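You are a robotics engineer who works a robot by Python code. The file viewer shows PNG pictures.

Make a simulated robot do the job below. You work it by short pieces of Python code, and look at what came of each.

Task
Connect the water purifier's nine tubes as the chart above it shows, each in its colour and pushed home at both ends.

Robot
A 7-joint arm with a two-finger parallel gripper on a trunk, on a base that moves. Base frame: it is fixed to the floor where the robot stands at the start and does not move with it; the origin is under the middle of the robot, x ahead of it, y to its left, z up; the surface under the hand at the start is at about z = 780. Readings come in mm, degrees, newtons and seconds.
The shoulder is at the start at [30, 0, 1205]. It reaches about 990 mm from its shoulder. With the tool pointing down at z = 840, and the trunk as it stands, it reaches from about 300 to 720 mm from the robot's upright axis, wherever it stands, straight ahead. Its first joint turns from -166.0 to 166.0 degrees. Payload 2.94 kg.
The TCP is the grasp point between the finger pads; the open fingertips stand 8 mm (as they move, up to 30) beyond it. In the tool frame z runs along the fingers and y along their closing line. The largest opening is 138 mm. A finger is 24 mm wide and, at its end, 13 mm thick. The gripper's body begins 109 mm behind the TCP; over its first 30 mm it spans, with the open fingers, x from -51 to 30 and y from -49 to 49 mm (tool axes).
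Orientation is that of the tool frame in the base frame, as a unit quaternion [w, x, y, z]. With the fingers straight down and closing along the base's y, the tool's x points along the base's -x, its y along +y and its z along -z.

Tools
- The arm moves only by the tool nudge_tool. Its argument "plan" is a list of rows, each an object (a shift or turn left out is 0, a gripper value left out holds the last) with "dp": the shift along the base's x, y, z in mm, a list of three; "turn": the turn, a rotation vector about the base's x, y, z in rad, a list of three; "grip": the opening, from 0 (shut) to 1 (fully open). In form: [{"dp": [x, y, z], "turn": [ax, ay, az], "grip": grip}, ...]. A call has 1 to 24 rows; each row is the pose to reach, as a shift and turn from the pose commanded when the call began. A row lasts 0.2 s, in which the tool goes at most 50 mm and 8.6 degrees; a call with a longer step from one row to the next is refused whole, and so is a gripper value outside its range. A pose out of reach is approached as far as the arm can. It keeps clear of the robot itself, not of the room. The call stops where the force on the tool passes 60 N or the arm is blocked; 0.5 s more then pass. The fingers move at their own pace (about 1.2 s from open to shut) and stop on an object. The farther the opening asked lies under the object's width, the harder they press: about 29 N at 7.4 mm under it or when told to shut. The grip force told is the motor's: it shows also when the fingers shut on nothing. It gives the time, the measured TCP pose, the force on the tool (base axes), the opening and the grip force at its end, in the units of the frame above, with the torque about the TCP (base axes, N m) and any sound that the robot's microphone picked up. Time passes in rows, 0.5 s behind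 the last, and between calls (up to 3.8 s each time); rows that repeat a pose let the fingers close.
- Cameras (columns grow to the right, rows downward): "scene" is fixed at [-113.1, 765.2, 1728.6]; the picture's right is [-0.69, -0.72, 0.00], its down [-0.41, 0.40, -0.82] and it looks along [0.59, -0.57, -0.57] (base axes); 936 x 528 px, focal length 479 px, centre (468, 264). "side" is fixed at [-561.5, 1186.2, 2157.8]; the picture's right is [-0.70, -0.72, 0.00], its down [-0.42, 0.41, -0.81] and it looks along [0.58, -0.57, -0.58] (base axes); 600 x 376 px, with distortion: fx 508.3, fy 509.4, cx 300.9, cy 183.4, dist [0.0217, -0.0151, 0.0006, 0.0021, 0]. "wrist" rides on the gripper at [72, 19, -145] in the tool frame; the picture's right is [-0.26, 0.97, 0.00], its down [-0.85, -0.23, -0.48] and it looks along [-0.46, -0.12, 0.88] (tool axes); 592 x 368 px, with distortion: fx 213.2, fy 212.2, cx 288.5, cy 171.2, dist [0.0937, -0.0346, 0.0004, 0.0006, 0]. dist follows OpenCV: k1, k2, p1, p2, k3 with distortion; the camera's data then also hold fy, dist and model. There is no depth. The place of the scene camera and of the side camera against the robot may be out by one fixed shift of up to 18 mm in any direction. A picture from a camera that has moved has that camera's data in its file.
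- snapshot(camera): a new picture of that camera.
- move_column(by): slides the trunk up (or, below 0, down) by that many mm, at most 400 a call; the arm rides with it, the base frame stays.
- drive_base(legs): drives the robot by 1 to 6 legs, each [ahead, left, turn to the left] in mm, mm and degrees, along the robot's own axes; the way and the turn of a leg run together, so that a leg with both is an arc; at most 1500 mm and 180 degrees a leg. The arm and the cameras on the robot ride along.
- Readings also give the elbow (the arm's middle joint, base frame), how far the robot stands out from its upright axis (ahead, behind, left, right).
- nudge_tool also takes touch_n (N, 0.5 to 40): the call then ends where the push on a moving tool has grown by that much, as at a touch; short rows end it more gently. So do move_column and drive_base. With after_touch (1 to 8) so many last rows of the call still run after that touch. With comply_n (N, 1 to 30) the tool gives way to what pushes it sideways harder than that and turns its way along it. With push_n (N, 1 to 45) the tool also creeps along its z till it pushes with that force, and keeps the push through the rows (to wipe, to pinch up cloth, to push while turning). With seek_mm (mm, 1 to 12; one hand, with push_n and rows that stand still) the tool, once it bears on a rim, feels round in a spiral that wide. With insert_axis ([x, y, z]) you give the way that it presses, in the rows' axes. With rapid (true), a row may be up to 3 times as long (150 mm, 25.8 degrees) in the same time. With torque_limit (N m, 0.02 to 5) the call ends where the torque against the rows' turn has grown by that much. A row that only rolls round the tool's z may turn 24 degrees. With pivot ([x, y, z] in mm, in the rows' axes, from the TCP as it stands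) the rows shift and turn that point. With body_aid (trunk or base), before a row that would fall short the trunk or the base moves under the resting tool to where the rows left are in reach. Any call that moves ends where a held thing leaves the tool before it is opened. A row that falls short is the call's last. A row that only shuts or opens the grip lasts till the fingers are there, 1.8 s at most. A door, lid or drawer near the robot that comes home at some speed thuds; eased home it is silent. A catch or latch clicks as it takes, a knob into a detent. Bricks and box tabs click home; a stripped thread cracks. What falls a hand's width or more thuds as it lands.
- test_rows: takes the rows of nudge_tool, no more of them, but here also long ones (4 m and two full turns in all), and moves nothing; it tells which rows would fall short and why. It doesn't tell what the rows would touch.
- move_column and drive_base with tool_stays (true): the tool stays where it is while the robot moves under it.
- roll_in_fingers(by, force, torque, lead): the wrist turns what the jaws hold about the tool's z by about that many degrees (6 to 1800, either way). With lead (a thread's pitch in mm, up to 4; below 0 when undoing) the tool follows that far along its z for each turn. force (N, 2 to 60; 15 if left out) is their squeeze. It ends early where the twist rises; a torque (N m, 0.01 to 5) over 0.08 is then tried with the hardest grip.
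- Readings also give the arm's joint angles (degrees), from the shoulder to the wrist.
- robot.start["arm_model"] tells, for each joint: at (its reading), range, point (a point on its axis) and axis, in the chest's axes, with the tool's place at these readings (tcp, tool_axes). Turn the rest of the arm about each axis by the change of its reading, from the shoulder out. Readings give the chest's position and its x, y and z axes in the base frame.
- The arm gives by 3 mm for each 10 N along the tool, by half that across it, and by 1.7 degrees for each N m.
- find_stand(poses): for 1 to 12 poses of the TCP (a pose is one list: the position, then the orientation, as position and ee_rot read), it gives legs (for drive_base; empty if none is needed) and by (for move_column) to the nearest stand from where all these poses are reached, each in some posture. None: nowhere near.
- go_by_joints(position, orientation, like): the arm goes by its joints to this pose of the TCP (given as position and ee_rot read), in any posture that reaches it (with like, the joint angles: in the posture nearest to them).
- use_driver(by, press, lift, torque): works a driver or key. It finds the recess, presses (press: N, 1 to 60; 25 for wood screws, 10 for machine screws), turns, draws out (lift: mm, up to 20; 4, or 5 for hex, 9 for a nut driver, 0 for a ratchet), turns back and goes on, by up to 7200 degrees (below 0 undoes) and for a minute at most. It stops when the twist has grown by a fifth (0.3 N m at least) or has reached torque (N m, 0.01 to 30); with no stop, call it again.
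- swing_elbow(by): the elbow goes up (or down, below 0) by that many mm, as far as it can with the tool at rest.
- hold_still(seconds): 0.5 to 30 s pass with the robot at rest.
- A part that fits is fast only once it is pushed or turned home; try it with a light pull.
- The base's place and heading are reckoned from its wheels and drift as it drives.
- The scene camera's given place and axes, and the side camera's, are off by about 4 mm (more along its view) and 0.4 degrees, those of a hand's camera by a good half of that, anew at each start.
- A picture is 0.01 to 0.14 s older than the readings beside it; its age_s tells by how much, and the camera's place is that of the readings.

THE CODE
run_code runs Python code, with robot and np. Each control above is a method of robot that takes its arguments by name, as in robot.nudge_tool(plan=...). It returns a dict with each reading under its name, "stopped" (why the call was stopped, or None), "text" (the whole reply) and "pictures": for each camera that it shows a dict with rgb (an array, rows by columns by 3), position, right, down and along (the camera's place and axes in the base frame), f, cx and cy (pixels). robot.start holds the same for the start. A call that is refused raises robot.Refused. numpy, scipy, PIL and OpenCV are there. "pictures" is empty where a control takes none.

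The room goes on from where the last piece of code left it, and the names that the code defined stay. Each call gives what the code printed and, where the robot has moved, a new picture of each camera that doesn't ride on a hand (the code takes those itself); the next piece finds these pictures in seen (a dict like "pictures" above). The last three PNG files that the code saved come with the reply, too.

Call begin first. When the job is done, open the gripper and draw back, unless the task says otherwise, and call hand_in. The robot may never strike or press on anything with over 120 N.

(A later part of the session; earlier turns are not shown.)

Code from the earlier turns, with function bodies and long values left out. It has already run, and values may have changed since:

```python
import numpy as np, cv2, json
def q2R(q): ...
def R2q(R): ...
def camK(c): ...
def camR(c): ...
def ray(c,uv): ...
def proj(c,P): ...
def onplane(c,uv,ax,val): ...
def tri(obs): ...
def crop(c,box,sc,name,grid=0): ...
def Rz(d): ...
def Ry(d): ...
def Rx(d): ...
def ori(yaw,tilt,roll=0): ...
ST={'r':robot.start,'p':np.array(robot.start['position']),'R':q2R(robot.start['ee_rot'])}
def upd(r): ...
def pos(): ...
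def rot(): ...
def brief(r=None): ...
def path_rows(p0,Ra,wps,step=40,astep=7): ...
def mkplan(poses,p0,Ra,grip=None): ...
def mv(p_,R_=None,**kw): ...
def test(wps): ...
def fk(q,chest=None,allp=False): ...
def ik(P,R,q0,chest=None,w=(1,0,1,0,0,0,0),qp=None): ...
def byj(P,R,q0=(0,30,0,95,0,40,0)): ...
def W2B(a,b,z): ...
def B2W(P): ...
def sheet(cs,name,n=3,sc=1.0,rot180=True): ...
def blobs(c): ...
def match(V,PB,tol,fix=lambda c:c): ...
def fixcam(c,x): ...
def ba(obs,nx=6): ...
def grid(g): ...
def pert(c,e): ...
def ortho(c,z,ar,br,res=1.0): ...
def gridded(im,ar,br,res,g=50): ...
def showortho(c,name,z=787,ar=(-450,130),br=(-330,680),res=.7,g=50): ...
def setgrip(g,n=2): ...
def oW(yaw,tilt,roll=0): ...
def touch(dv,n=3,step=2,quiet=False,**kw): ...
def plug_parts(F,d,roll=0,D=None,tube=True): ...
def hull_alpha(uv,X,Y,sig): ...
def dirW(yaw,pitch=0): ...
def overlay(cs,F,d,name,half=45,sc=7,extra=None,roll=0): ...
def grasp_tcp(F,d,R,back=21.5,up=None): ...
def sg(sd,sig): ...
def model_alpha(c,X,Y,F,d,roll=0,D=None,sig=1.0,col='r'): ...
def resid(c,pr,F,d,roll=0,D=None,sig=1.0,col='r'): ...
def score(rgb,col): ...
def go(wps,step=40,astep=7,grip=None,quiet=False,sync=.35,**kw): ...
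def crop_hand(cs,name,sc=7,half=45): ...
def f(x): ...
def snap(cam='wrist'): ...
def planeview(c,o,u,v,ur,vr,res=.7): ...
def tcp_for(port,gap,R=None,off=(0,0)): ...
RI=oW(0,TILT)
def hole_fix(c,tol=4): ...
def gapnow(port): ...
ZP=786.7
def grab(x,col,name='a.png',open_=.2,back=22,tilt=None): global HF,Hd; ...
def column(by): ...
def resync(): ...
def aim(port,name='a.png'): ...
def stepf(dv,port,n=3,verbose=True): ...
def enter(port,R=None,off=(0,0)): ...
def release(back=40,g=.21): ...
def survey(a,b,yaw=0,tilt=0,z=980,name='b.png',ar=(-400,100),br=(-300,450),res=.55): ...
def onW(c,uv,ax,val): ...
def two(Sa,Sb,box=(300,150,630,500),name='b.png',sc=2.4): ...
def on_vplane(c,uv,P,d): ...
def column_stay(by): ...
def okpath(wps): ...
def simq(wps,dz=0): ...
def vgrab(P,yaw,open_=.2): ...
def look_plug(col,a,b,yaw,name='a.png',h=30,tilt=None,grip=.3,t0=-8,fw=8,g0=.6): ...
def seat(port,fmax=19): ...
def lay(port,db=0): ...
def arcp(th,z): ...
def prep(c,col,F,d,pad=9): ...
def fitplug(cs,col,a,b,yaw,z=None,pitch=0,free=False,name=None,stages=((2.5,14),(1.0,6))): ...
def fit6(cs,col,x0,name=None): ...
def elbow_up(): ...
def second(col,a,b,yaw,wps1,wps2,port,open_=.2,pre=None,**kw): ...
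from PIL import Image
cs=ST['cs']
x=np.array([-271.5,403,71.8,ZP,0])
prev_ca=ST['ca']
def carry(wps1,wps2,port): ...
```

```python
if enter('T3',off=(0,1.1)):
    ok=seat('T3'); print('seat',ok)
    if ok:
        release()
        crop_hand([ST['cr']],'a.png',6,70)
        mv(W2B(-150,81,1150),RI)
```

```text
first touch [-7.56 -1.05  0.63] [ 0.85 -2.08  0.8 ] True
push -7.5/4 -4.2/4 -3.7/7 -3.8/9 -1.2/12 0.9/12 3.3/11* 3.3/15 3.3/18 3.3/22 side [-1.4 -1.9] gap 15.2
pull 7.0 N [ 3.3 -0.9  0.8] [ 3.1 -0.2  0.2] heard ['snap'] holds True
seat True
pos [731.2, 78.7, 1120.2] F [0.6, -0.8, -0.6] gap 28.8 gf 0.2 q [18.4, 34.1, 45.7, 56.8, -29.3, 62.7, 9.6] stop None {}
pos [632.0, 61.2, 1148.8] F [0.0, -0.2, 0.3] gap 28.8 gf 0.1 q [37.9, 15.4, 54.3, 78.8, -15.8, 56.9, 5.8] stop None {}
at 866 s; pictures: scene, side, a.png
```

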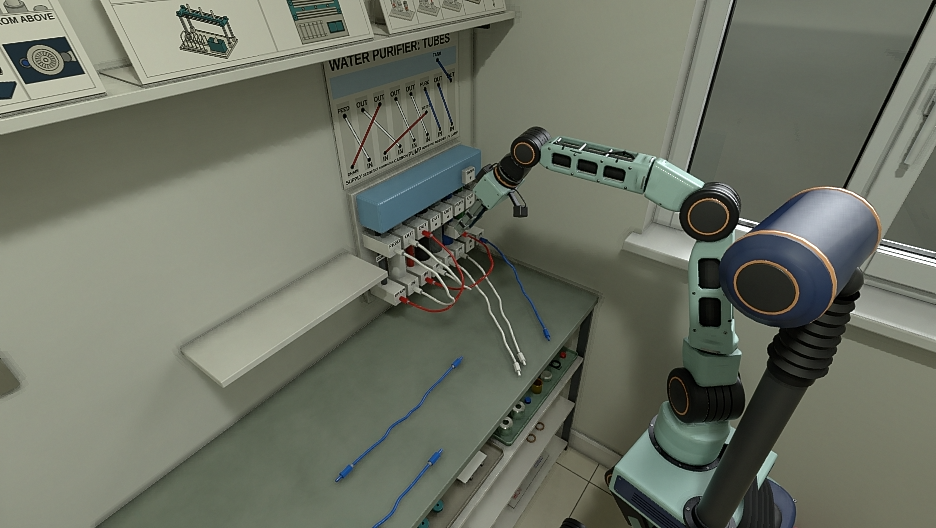

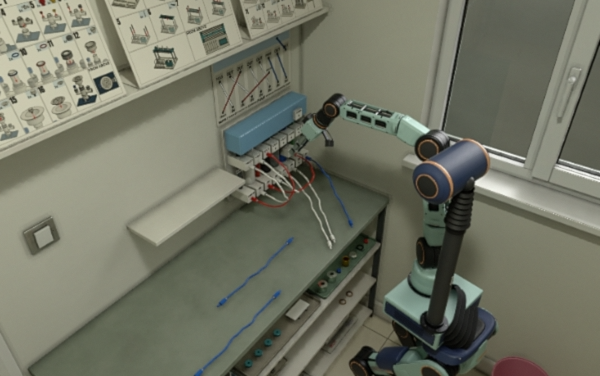

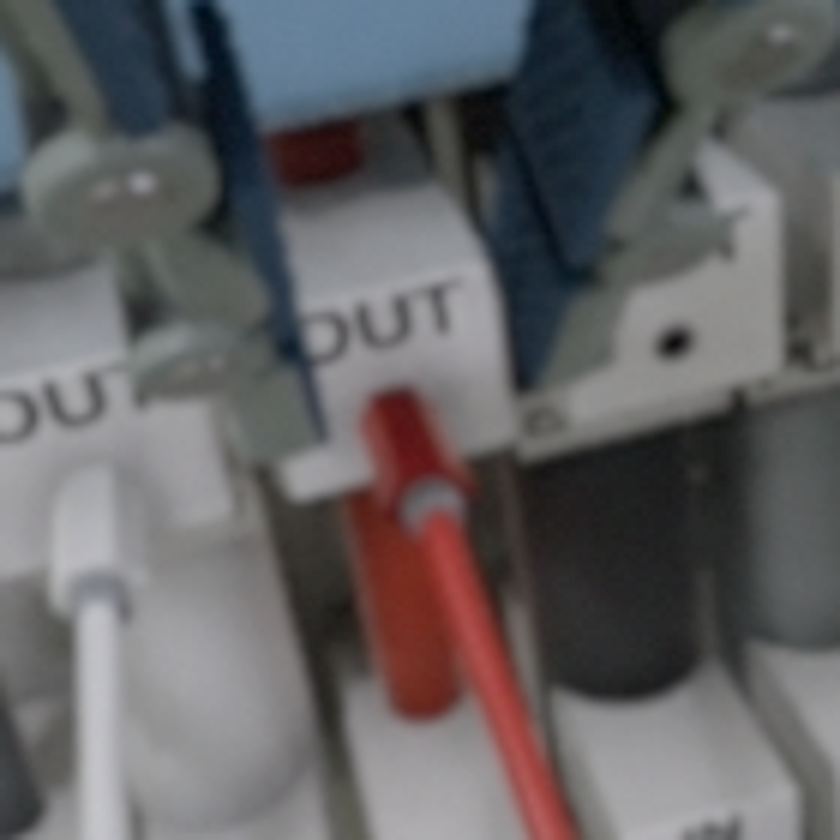

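```python
mv(W2B(-290,110,1080),oW(30,10))
elbow_up()
mv(W2B(-335,120,930),oW(90,-5),grip=.6)
mv(W2B(-345,130,872),oW(135,-8),grip=.6)
c=snap();showortho(c,'b.png',z=ZP,ar=(-385,-230),br=(0,200),res=.2)
x=fitplug([c],'w',-344,129,135,name='a.png');print(x)
```

```text
pos [489.1, 65.2, 1079.8] F [-0.2, -1.1, 0.7] gap 28.8 gf 0.1 q [47.6, 10.7, 60.7, 88.2, -4.8, 77.5, -27.7] stop None {}
elbow [-684.   70. 1334.] [47.3, 10.9, 60.7, 88.0, -5.1, 77.8, -27.5]
pos [444.2, 68.5, 931.3] F [0.7, -0.1, -0.6] gap 82.6 gf 0.1 q [43.7, 20.3, 67.8, 107.8, -25.9, 67.7, -66.5] stop None {}
pos [432.4, 76.1, 873.7] F [0.5, 0.0, -0.5] gap 82.6 gf 0.0 q [49.8, 25.8, 76.9, 120.1, -39.5, 56.0, -97.2] stop None {}
[-346.36  128.1   137.59  786.7     0.  ]
at 872 s; pictures: scene, side, b.png, a.png
```

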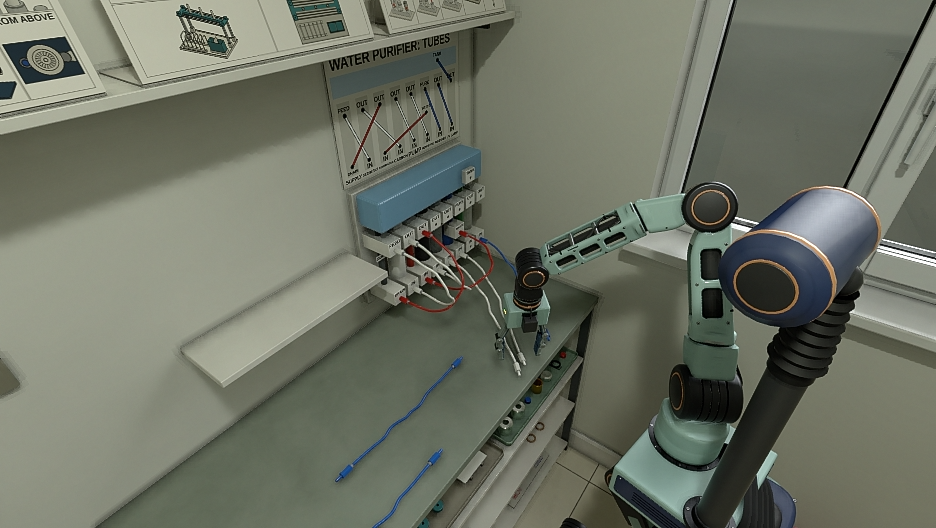

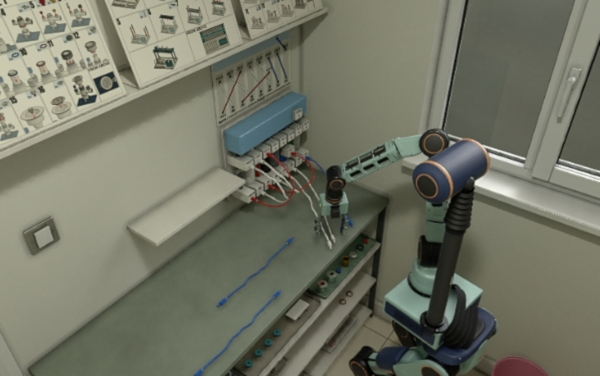

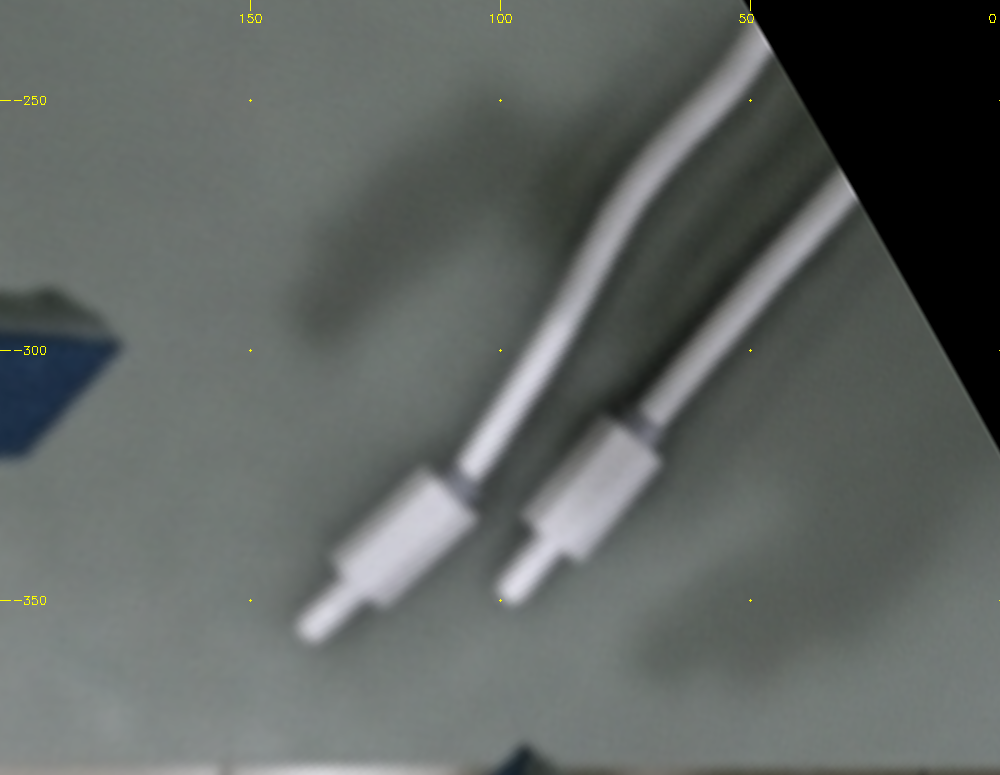

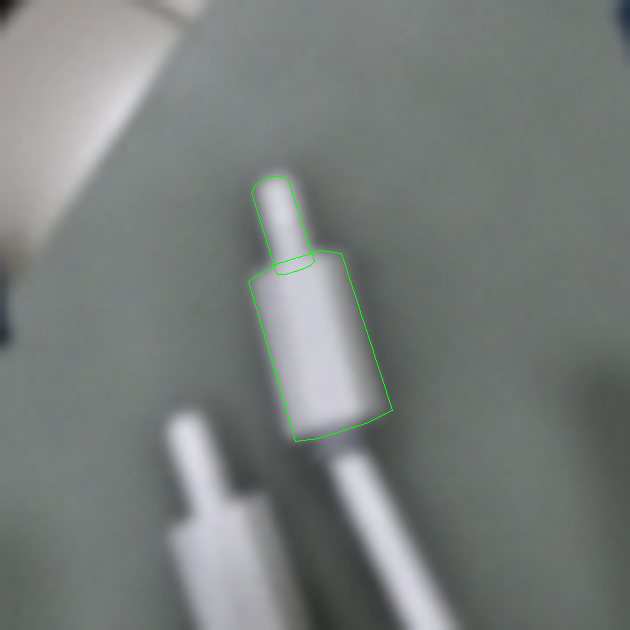

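```python
F=W2B(x[0],x[1],ZP)
vgrab(F+0.0*dirW(x[2]),x[2],open_=.19)
c1=snap()
z0=ST['p'][2]
go([(W2B(-340,134,z0+6),oW(135,0)),(W2B(-318,158,z0+6),oW(120,0)),(W2B(-303,170,z0+4),oW(112,0)),(W2B(-303,170,z0),oW(112,0))],step=6,astep=4)
setgrip(.2,2)
mv(ST['p']+[0,0,60],step=15)
c=snap();showortho(c,'b.png',z=ZP,ar=(-385,-200),br=(0,250),res=.25)
```

```text
pos [430.5, 72.2, 809.3] F [-0.5, 0.0, 0.4] gap 26.1 gf 0.0 q [44.3, 37.4, 68.9, 119.1, -44.1, 54.9, -98.5] stop stopped in row 6: the force on the tool changed by as much as was asked; the commanded pose now lies on the row's line, as far along as the tool got {}
touch err 0.7999999999999545
pos [432.1, 71.8, 811.4] F [0.3, 0.4, -0.8] gap 14.6 gf 28.6 q [44.4, 37.3, 69.0, 119.0, -44.0, 55.1, -98.7] stop None {}
pos [464.1, 121.9, 811.4] F [-2.1, 0.0, 2.4] gap 14.6 gf 29.1 q [30.2, 38.0, 59.7, 110.2, -39.8, 55.5, -73.5] stop None {}
pos [466.6, 122.2, 872.3] F [-0.5, 0.0, 0.0] gap 27.9 gf 0.2 q [33.9, 32.9, 64.9, 106.4, -33.4, 62.5, -78.2] stop None {}
at 883 s; pictures: scene, side, b.png
```

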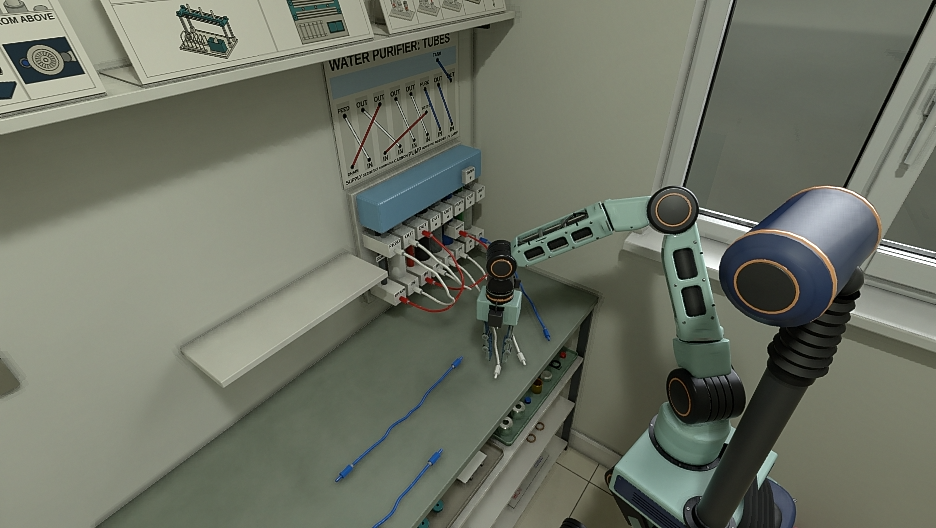

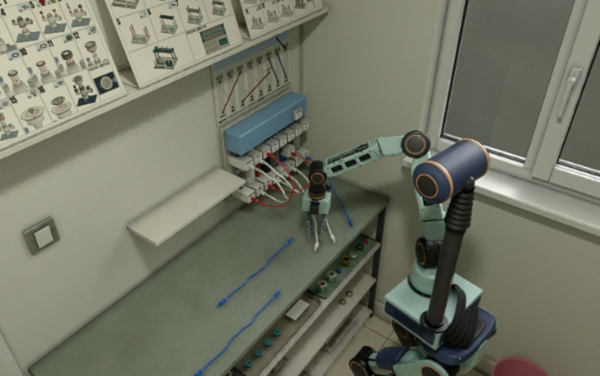

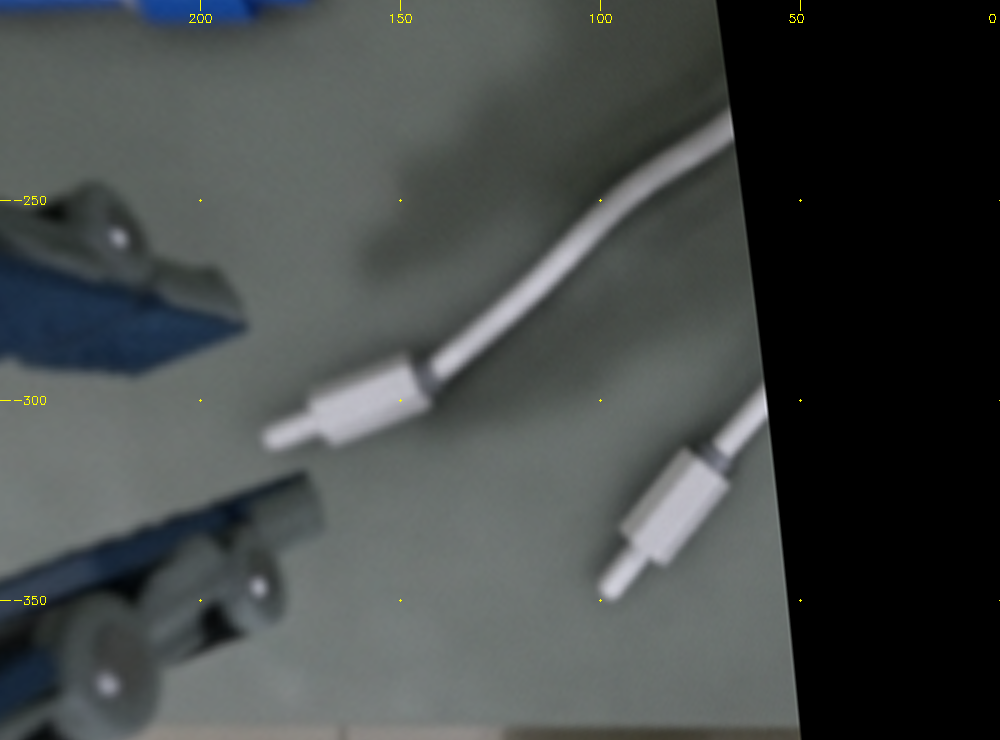

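```python
x=look_plug('w',-305.5,170,113,name='b.png',g0=.5)
assert np.hypot(x[0]+305.5,x[1]-170)<5 and abs(x[2]-113)<6
grab(x,'w',back=22.5,open_=.2,name='g.png')
carry([(W2B(-290,120,900),oW(100,35)),(W2B(-255,70,1010),oW(60,35))],[(W2B(-175,32,1095),oW(10,35))],'T4')
crop_hand([prev_ca,ST['ca']],'b.png',6,50)
```

```text
pos [459.6, 126.4, 872.9] F [0.8, 0.5, -0.2] gap 69.2 gf 0.1 q [27.9, 29.2, 62.3, 109.1, -38.5, 62.4, -71.9] stop None {}
v0 [-304.85  169.43  115.98  786.7     0.  ]
pos [480.2, 98.2, 842.0] F [-0.2, -0.1, 0.2] gap 41.0 gf 0.0 q [43.9, 59.0, 67.9, 90.3, -20.6, 75.4, -102.8] stop None {}
both [-305.07  169.09  117.71  786.7     0.  ]
pos [483.6, 97.9, 811.1] F [0.2, 0.5, 0.7] gap 27.2 gf 0.0 q [42.2, 61.5, 65.6, 89.7, -22.7, 74.3, -104.3] stop stopped in row 7: the force on the tool changed by as much as was asked; the commanded pose now lies on the row's line, as far along as the tool got {}
touch height err 0.961673479406727
pos [482.3, 98.3, 811.6] F [-0.3, 0.4, 0.4] gap 15.2 gf 28.8 q [42.4, 61.5, 65.7, 89.8, -22.6, 74.2, -104.4] stop None {}
HF [-9.94 -0.05 36.78]
pos [531.7, 31.0, 1008.3] F [0.8, 0.2, -0.1] gap 15.2 gf 29.0 q [67.8, 32.0, 74.5, 96.3, 2.1, 61.0, -70.8] stop None {}
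elbow [-663.   23. 1319.] [47.4, 17.9, 40.7, 96.5, 25.3, 64.6, -88.8]
pos [716.8, 20.2, 1087.6] F [-1.5, -0.3, 0.1] gap 15.2 gf 29.0 q [16.5, 25.9, 24.4, 69.3, -7.6, 51.7, -4.8] stop None {}
holes 4 true-cmd in W [-0.92 -1.85 -0.43]
at 902 s; pictures: scene, side, c.png, a.png, b.png
```

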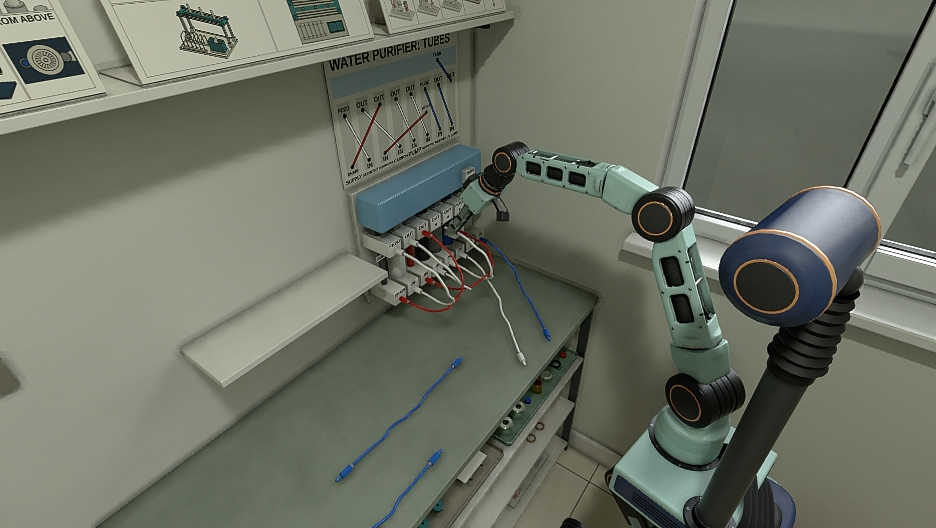

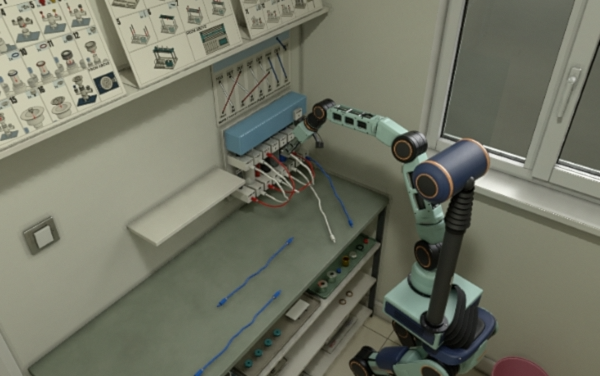

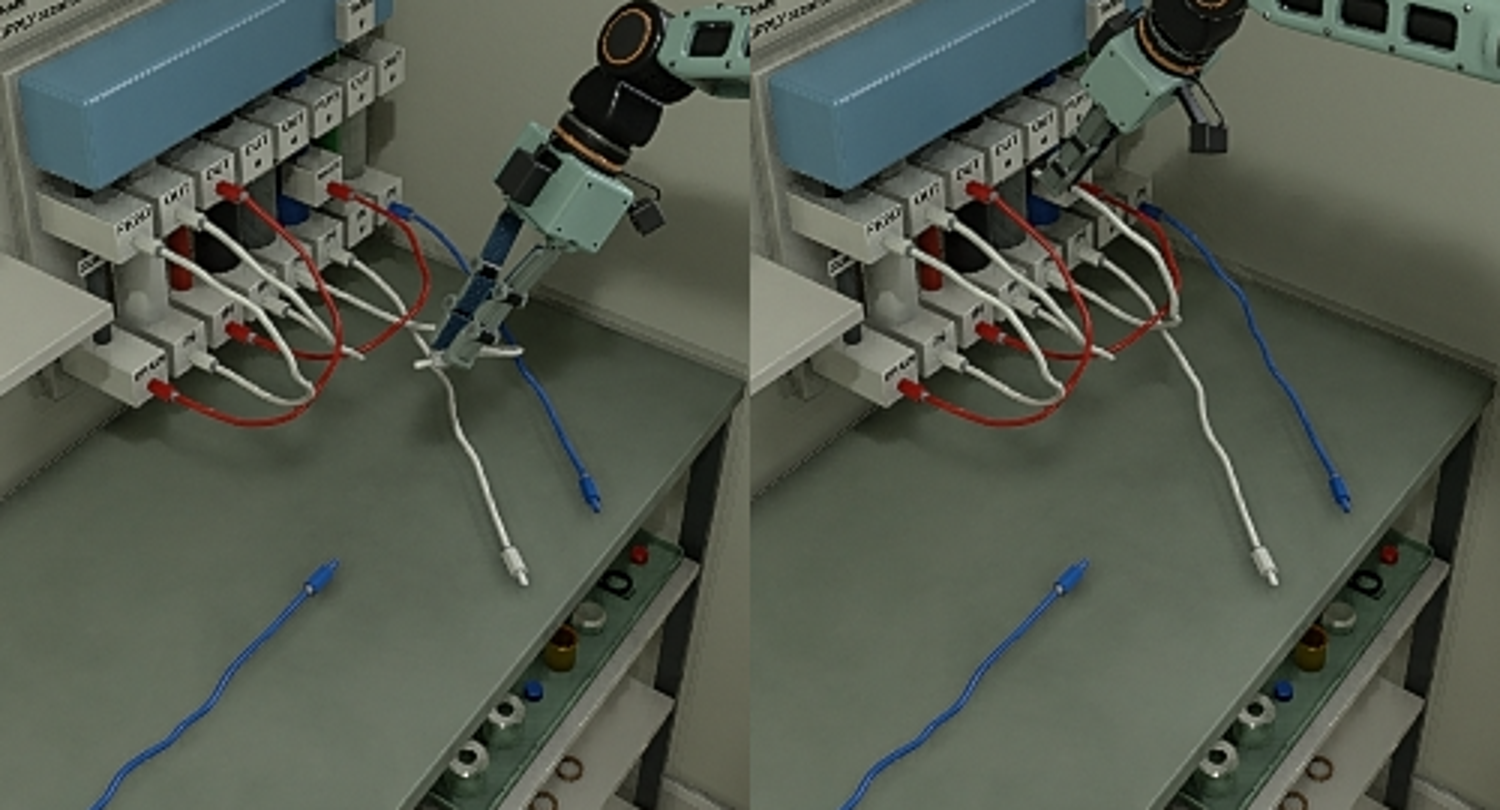

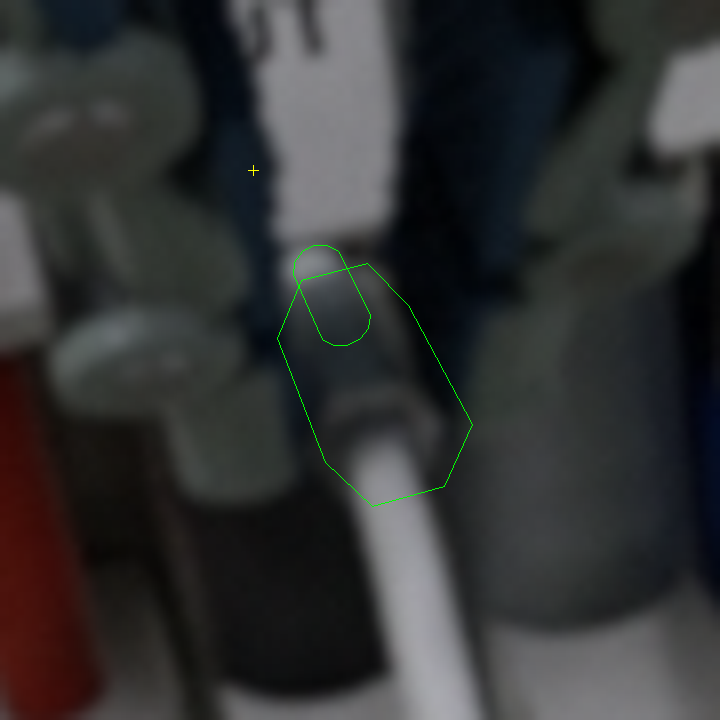

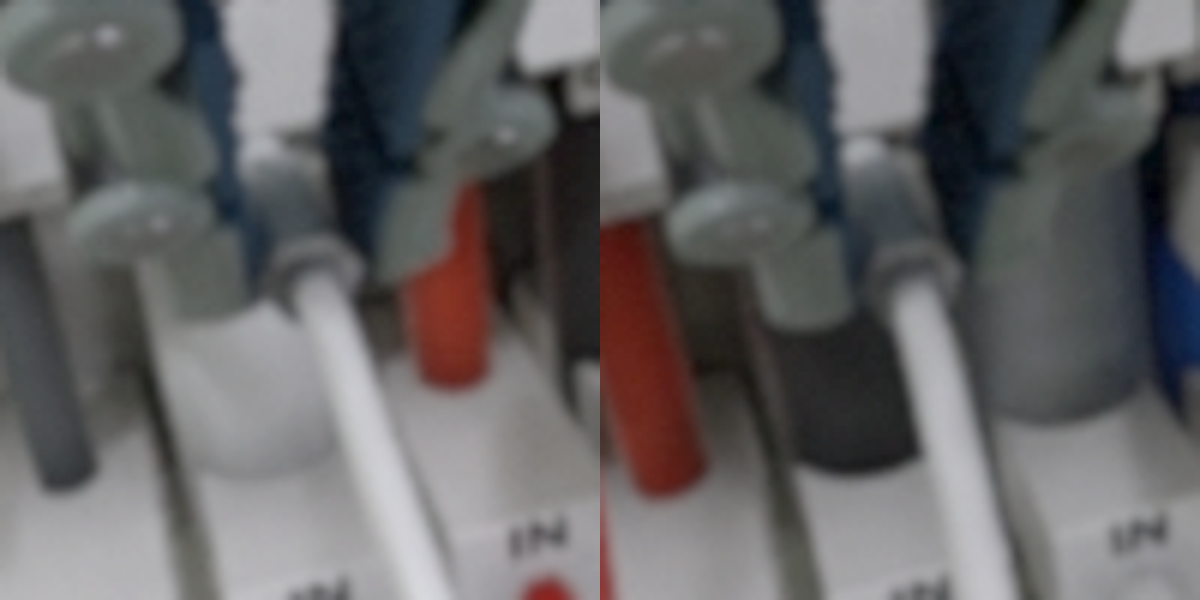

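```python
if enter('T4',off=(0,.4)):
    ok=seat('T4'); print('seat',ok)
    if ok:
        release()
        crop_hand([ST['cr']],'a.png',6,70)
        mv(W2B(-150,27,1150),RI)
```

```text
first touch [-10.69   1.13   0.31] [ 1.23 -1.64 -1.7 ] True
push -10.6/5 -6.7/4 -5.8/8 -5.4/10 -6.1/12 -5.5/14 -0.2/11* -0.2/13 -0.1/16 -0.2/20 side [-1.9 -1.2] gap 15.2
pull 8.8 N [-0.2  1.4  0.5] [-0.7  0.5  0.7] heard ['snap'] holds True
seat True
pos [736.8, 27.7, 1119.8] F [0.3, 0.5, -0.5] gap 28.7 gf 0.0 q [12.3, 31.1, 23.0, 55.2, -9.4, 60.8, -3.9] stop None {}
pos [642.8, 10.3, 1150.4] F [-0.5, -0.2, -0.2] gap 28.7 gf 0.0 q [21.6, 13.3, 24.8, 76.2, -0.4, 57.0, -8.9] stop None {}
at 920 s; pictures: scene, side, a.png
```

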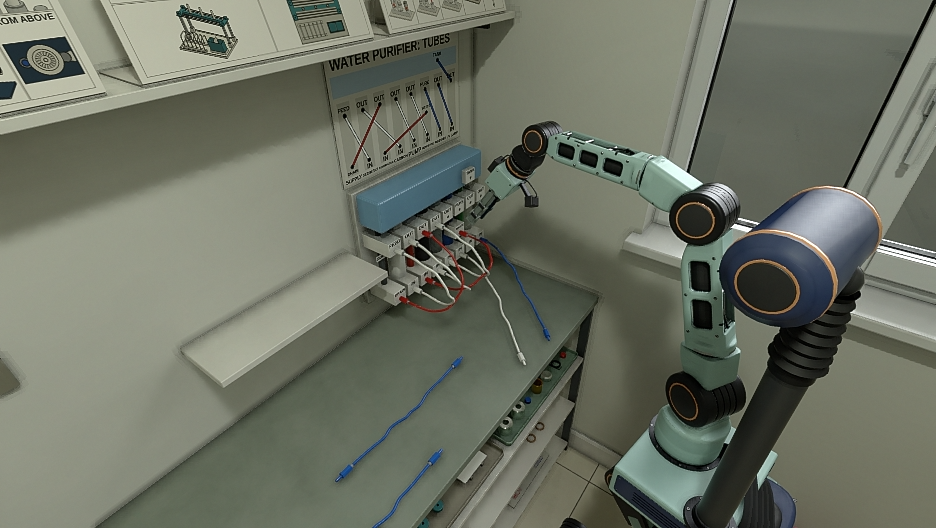

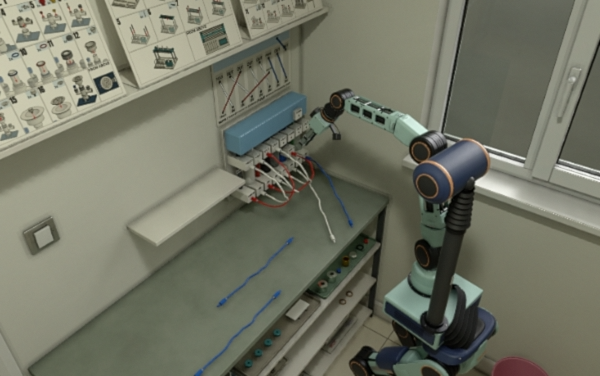

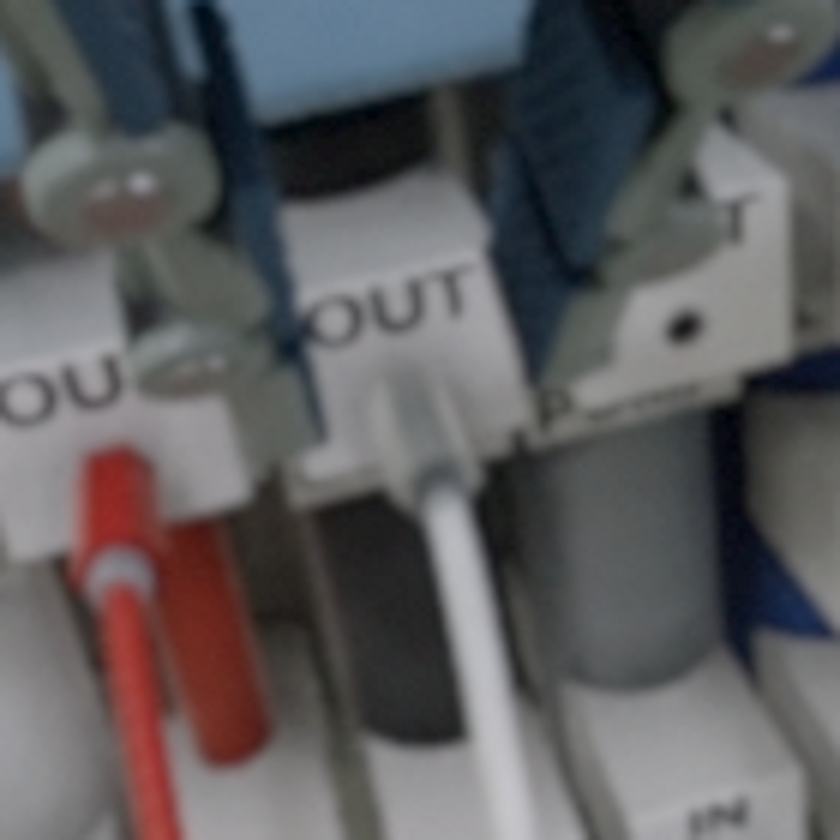

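```python
mv(W2B(-290,60,1080),oW(30,10))
elbow_up()
mv(W2B(-330,85,930),oW(90,-5),grip=.6)
mv(W2B(-340,94,872),oW(138,-8),grip=.6)
c=snap()
x=fitplug([c],'w',-337,89,142,name='a.png');print(x)
assert np.hypot(x[0]+337,x[1]-89)<5 and abs(x[2]-142)<6
F=W2B(x[0],x[1],ZP)
vgrab(F-6*dirW(x[2]),x[2],open_=.2)
z0=ST['p'][2]
go([(W2B(-328,90,z0+6),oW(139,0)),(W2B(-308,113,z0+6),oW(122,0)),(W2B(-294,124,z0+5),oW(112,0)),(W2B(-294,124,z0+.8),oW(112,0))],step=6,astep=4)
setgrip(.2,2)
mv(ST['p']+[0,0,60],step=15)
c=snap();showortho(c,'b.png',z=ZP,ar=(-385,-200),br=(-40,210),res=.25)
```

```text
pos [497.2, 16.9, 1081.2] F [0.5, -0.5, 0.4] gap 28.7 gf 0.1 q [25.8, 8.0, 27.3, 86.5, 2.7, 78.5, -39.6] stop None {}
elbow [-680.   91. 1336.] [25.8, 8.2, 27.3, 86.3, 2.6, 78.7, -39.5]
pos [454.8, 34.1, 930.1] F [-0.7, -0.4, -0.4] gap 82.3 gf 0.1 q [21.5, 12.2, 33.3, 107.0, -13.1, 63.4, -83.1] stop None {}
pos [445.5, 40.3, 874.0] F [0.1, 0.8, -0.4] gap 82.3 gf 0.2 q [29.1, 12.2, 42.2, 119.4, -19.2, 47.0, -123.7] stop None {}
[-336.59   88.8   141.23  786.7     0.  ]
pos [453.2, 32.2, 809.6] F [-0.4, -0.1, 0.8] gap 27.2 gf 0.0 q [28.6, 25.1, 39.4, 115.8, -21.8, 46.4, -127.7] stop stopped in row 6: the force on the tool changed by as much as was asked; the commanded pose now lies on the row's line, as far along as the tool got {}
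touch err 1.1000000000000227
pos [453.5, 33.9, 810.1] F [0.2, -0.4, -0.4] gap 15.0 gf 28.9 q [28.7, 25.0, 39.5, 115.8, -21.7, 46.4, -127.8] stop None {}
pos [482.9, 79.7, 812.8] F [-0.2, -0.4, 0.0] gap 15.0 gf 29.3 q [15.9, 28.2, 32.3, 108.1, -19.5, 49.4, -96.1] stop None {}
pos [483.0, 78.0, 872.3] F [0.4, -0.2, 0.2] gap 27.6 gf 0.0 q [18.3, 22.6, 34.7, 104.9, -15.2, 57.3, -99.6] stop None {}
at 937 s; pictures: scene, side, a.png, b.png
```

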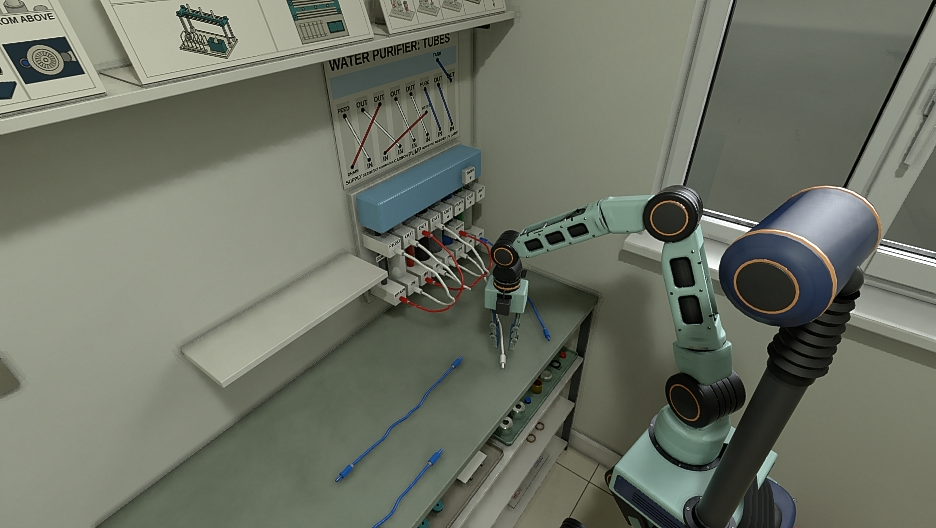

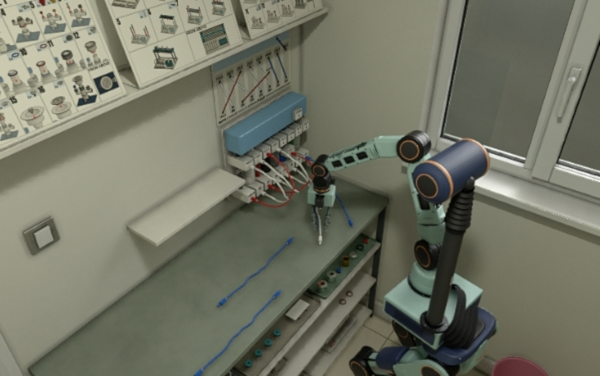

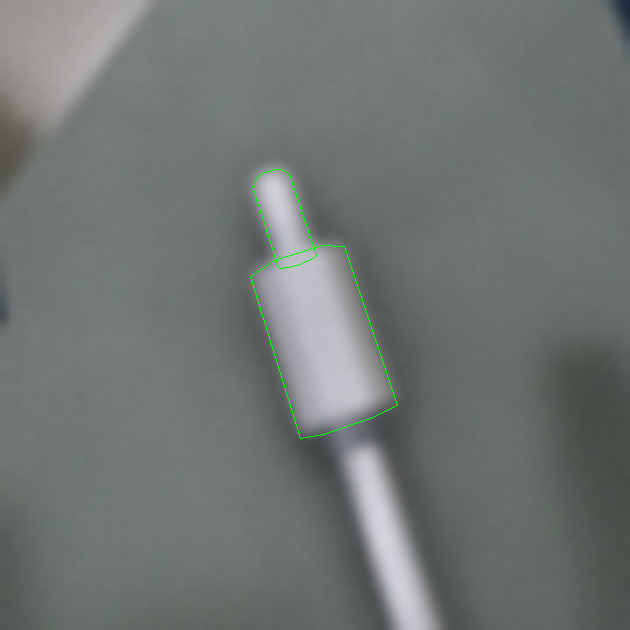

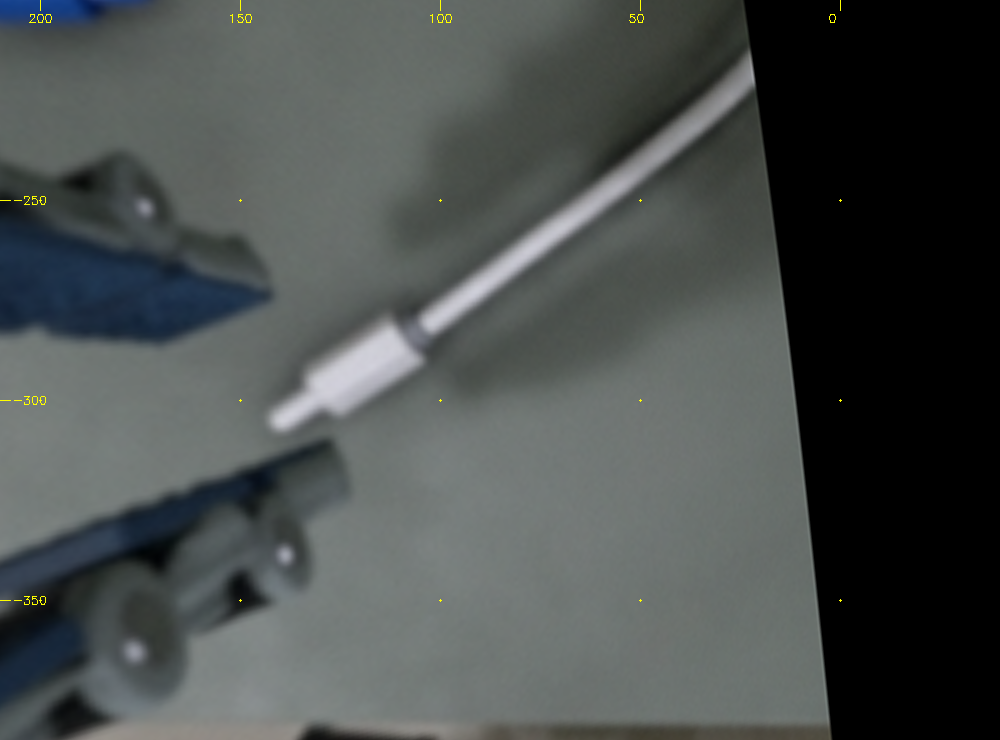

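```python
x=look_plug('w',-299.5,129.5,121,name='b.png',g0=.5)
assert np.hypot(x[0]+299.5,x[1]-129.5)<5 and abs(x[2]-121)<6
grab(x,'w',back=22.5,open_=.2,name='g.png')
carry([(W2B(-285,70,900),oW(100,35)),(W2B(-258,15,1010),oW(55,35))],[(W2B(-180,-24,1095),oW(8,35))],'T5')
crop_hand([prev_ca,ST['ca']],'b.png',6,50)
```

```text
pos [472.3, 86.9, 870.9] F [0.1, -0.5, 0.2] gap 69.2 gf 0.2 q [14.0, 18.8, 35.0, 110.6, -22.9, 53.0, -98.3] stop None {}
v0 [-298.74  129.4   123.1   786.7     0.  ]
pos [496.9, 62.7, 842.6] F [-0.2, -0.5, -0.1] gap 41.2 gf 0.1 q [29.4, 48.2, 39.3, 81.5, -1.3, 81.3, -127.4] stop None {}
both [-298.39  129.34  123.98  786.7     0.  ]
pos [498.5, 62.0, 810.6] F [0.2, -0.6, 0.0] gap 27.4 gf 0.1 q [28.6, 51.1, 38.4, 81.9, -2.9, 78.6, -128.7] stop stopped in row 7: the force on the tool changed by as much as was asked; the commanded pose now lies on the row's line, as far along as the tool got {}
touch height err 0.461673479406727
pos [498.4, 62.1, 810.6] F [0.9, -0.4, 0.6] gap 15.3 gf 29.4 q [28.6, 51.1, 38.4, 81.9, -2.9, 78.6, -128.7] stop None {}
HF [-10.06   0.65  36.89]
pos [537.3, -24.0, 1010.8] F [1.1, -0.3, -0.9] gap 15.3 gf 28.5 q [48.1, 18.1, 34.5, 94.6, 26.5, 66.5, -90.6] stop None {}
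elbow [-664.   18. 1317.] [48.1, 18.1, 34.5, 94.5, 26.4, 66.5, -90.7]
pos [724.7, -29.0, 1088.4] F [-0.3, -0.4, -0.6] gap 15.3 gf 28.7 q [18.4, 27.9, 20.3, 65.3, -2.2, 53.9, -12.8] stop None {}
holes 3 true-cmd in W [-0.63  1.34 -0.24]
at 955 s; pictures: scene, side, c.png, a.png, b.png
```

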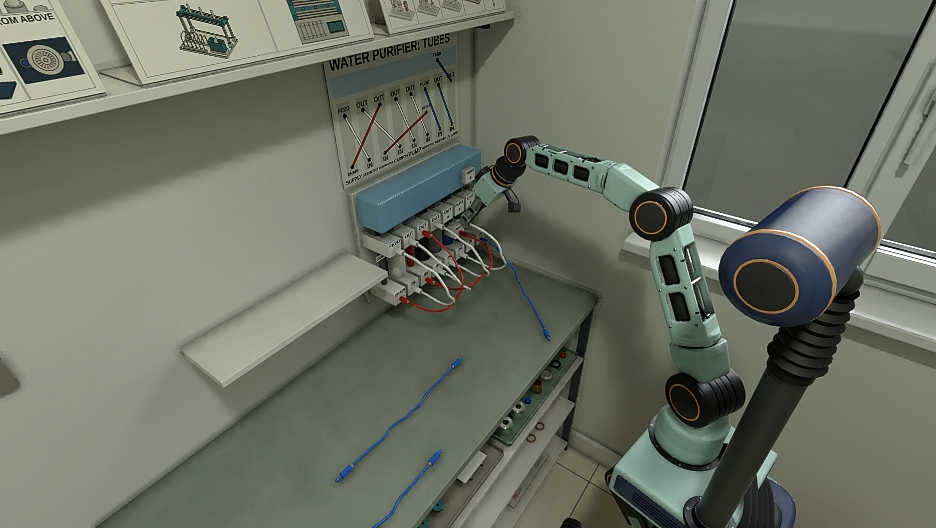

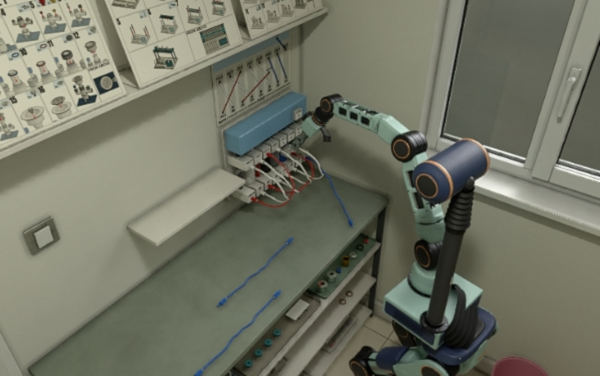

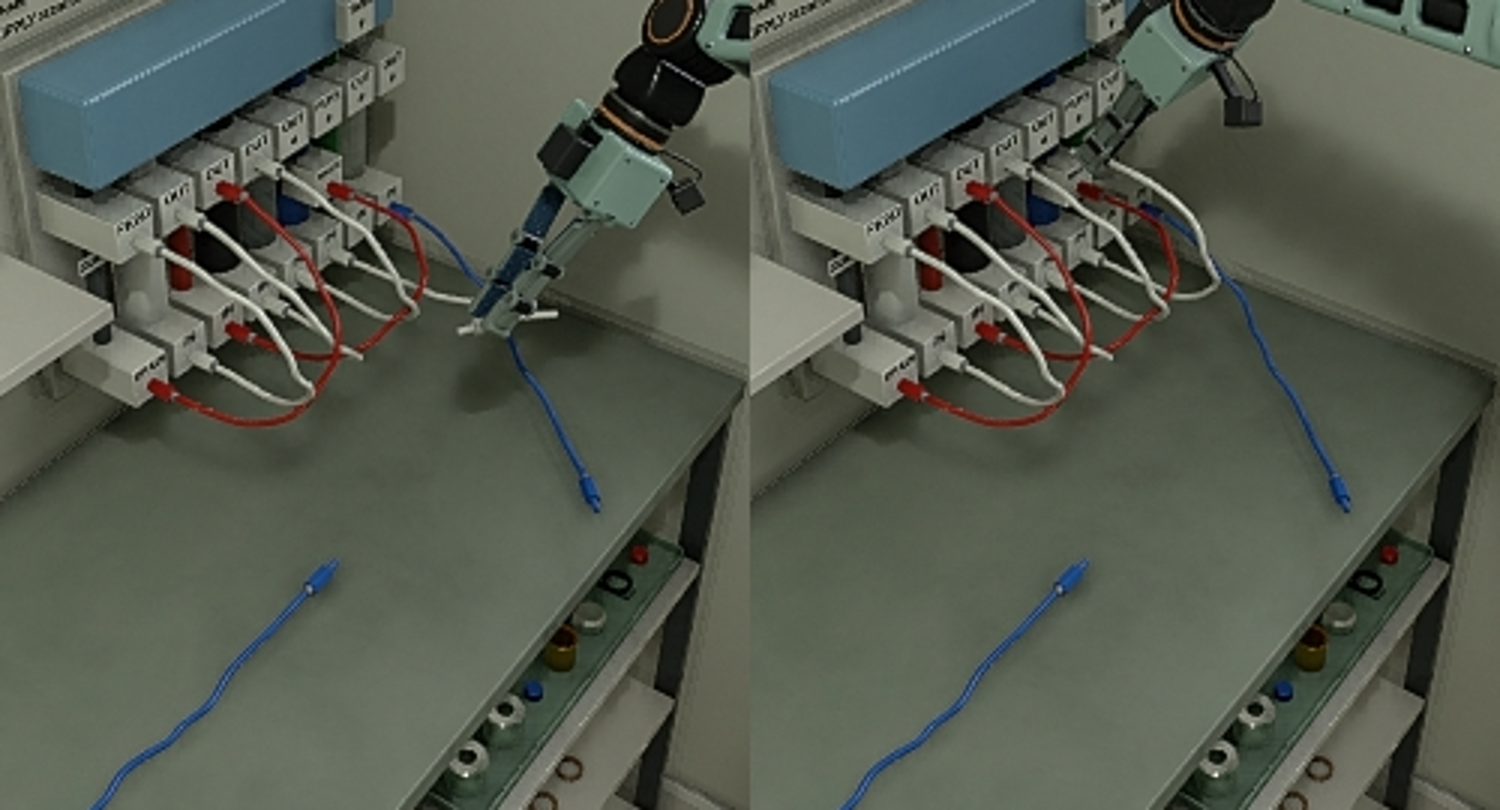

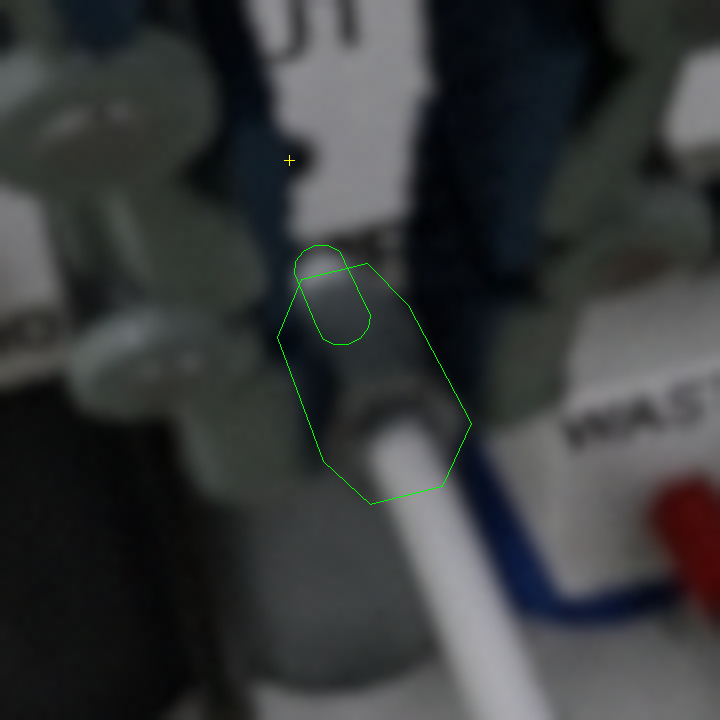

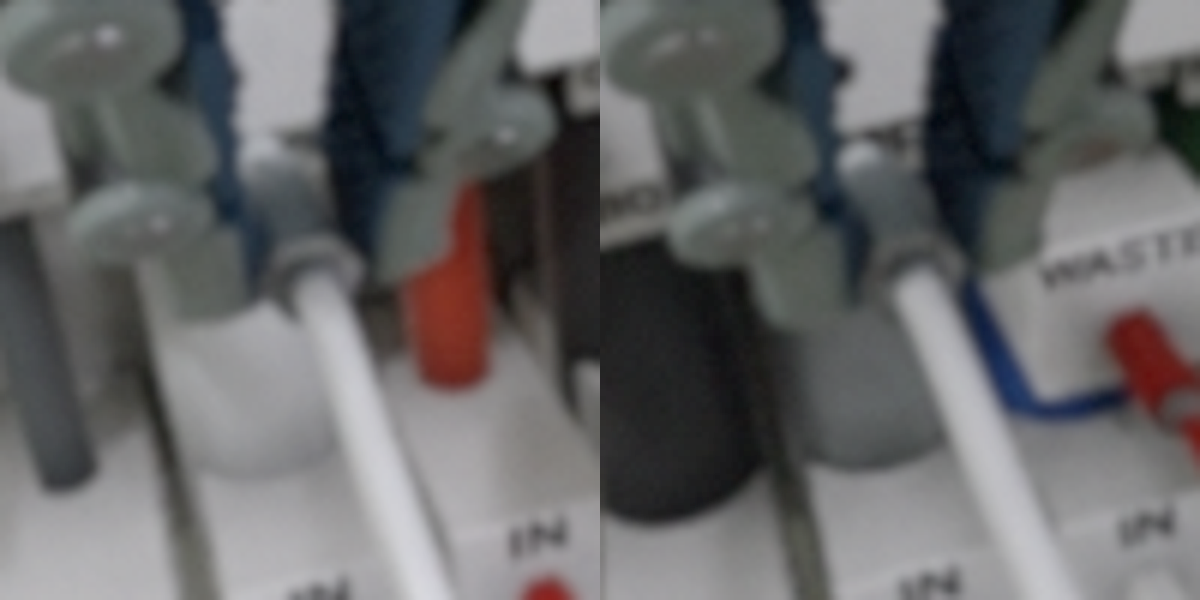

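```python
if enter('T5',off=(0,.4)):
    ok=seat('T5'); print('seat',ok)
    if ok:
        release()
        crop_hand([ST['cr']],'a.png',6,70)
        mv(W2B(-150,-27,1150),RI)
        mv(W2B(-260,-90,1060),oW(0,40),grip=1.0)
        c=snap();Image.fromarray(c['rgb']).resize((1480,920),Image.LANCZOS).save('b.png')
```

```text
first touch [-6.75 -1.92  0.4 ] [ 0.7   0.48 -0.2 ] True
push -6.7/4 -4.1/4 -4.0/8 -2.7/11 -2.0/13 -2.1/16 -1.2/19 3.0/15* 3.1/19 side [ 1.7 -2.4] gap 15.3
pull 7.0 N [3.1 0.  0.2] [ 3.4  0.2 -0.2] heard ['snap'] holds True
seat True
pos [750.8, -28.4, 1121.3] F [0.0, 0.2, 0.3] gap 28.8 gf 0.1 q [14.9, 33.9, 19.0, 50.2, -3.9, 62.7, -11.9] stop None {}
pos [651.8, -46.4, 1149.9] F [0.9, -0.6, -0.1] gap 28.8 gf 0.0 q [24.8, 15.3, 21.0, 73.4, 4.5, 58.3, -17.7] stop None {}
pos [554.7, -127.9, 1060.3] F [-0.6, 0.1, -0.4] gap 138.0 gf 0.0 q [41.0, 1.5, 17.2, 106.4, 31.8, 41.9, -52.1] stop None {}
at 974 s; pictures: scene, side, a.png, b.png
```

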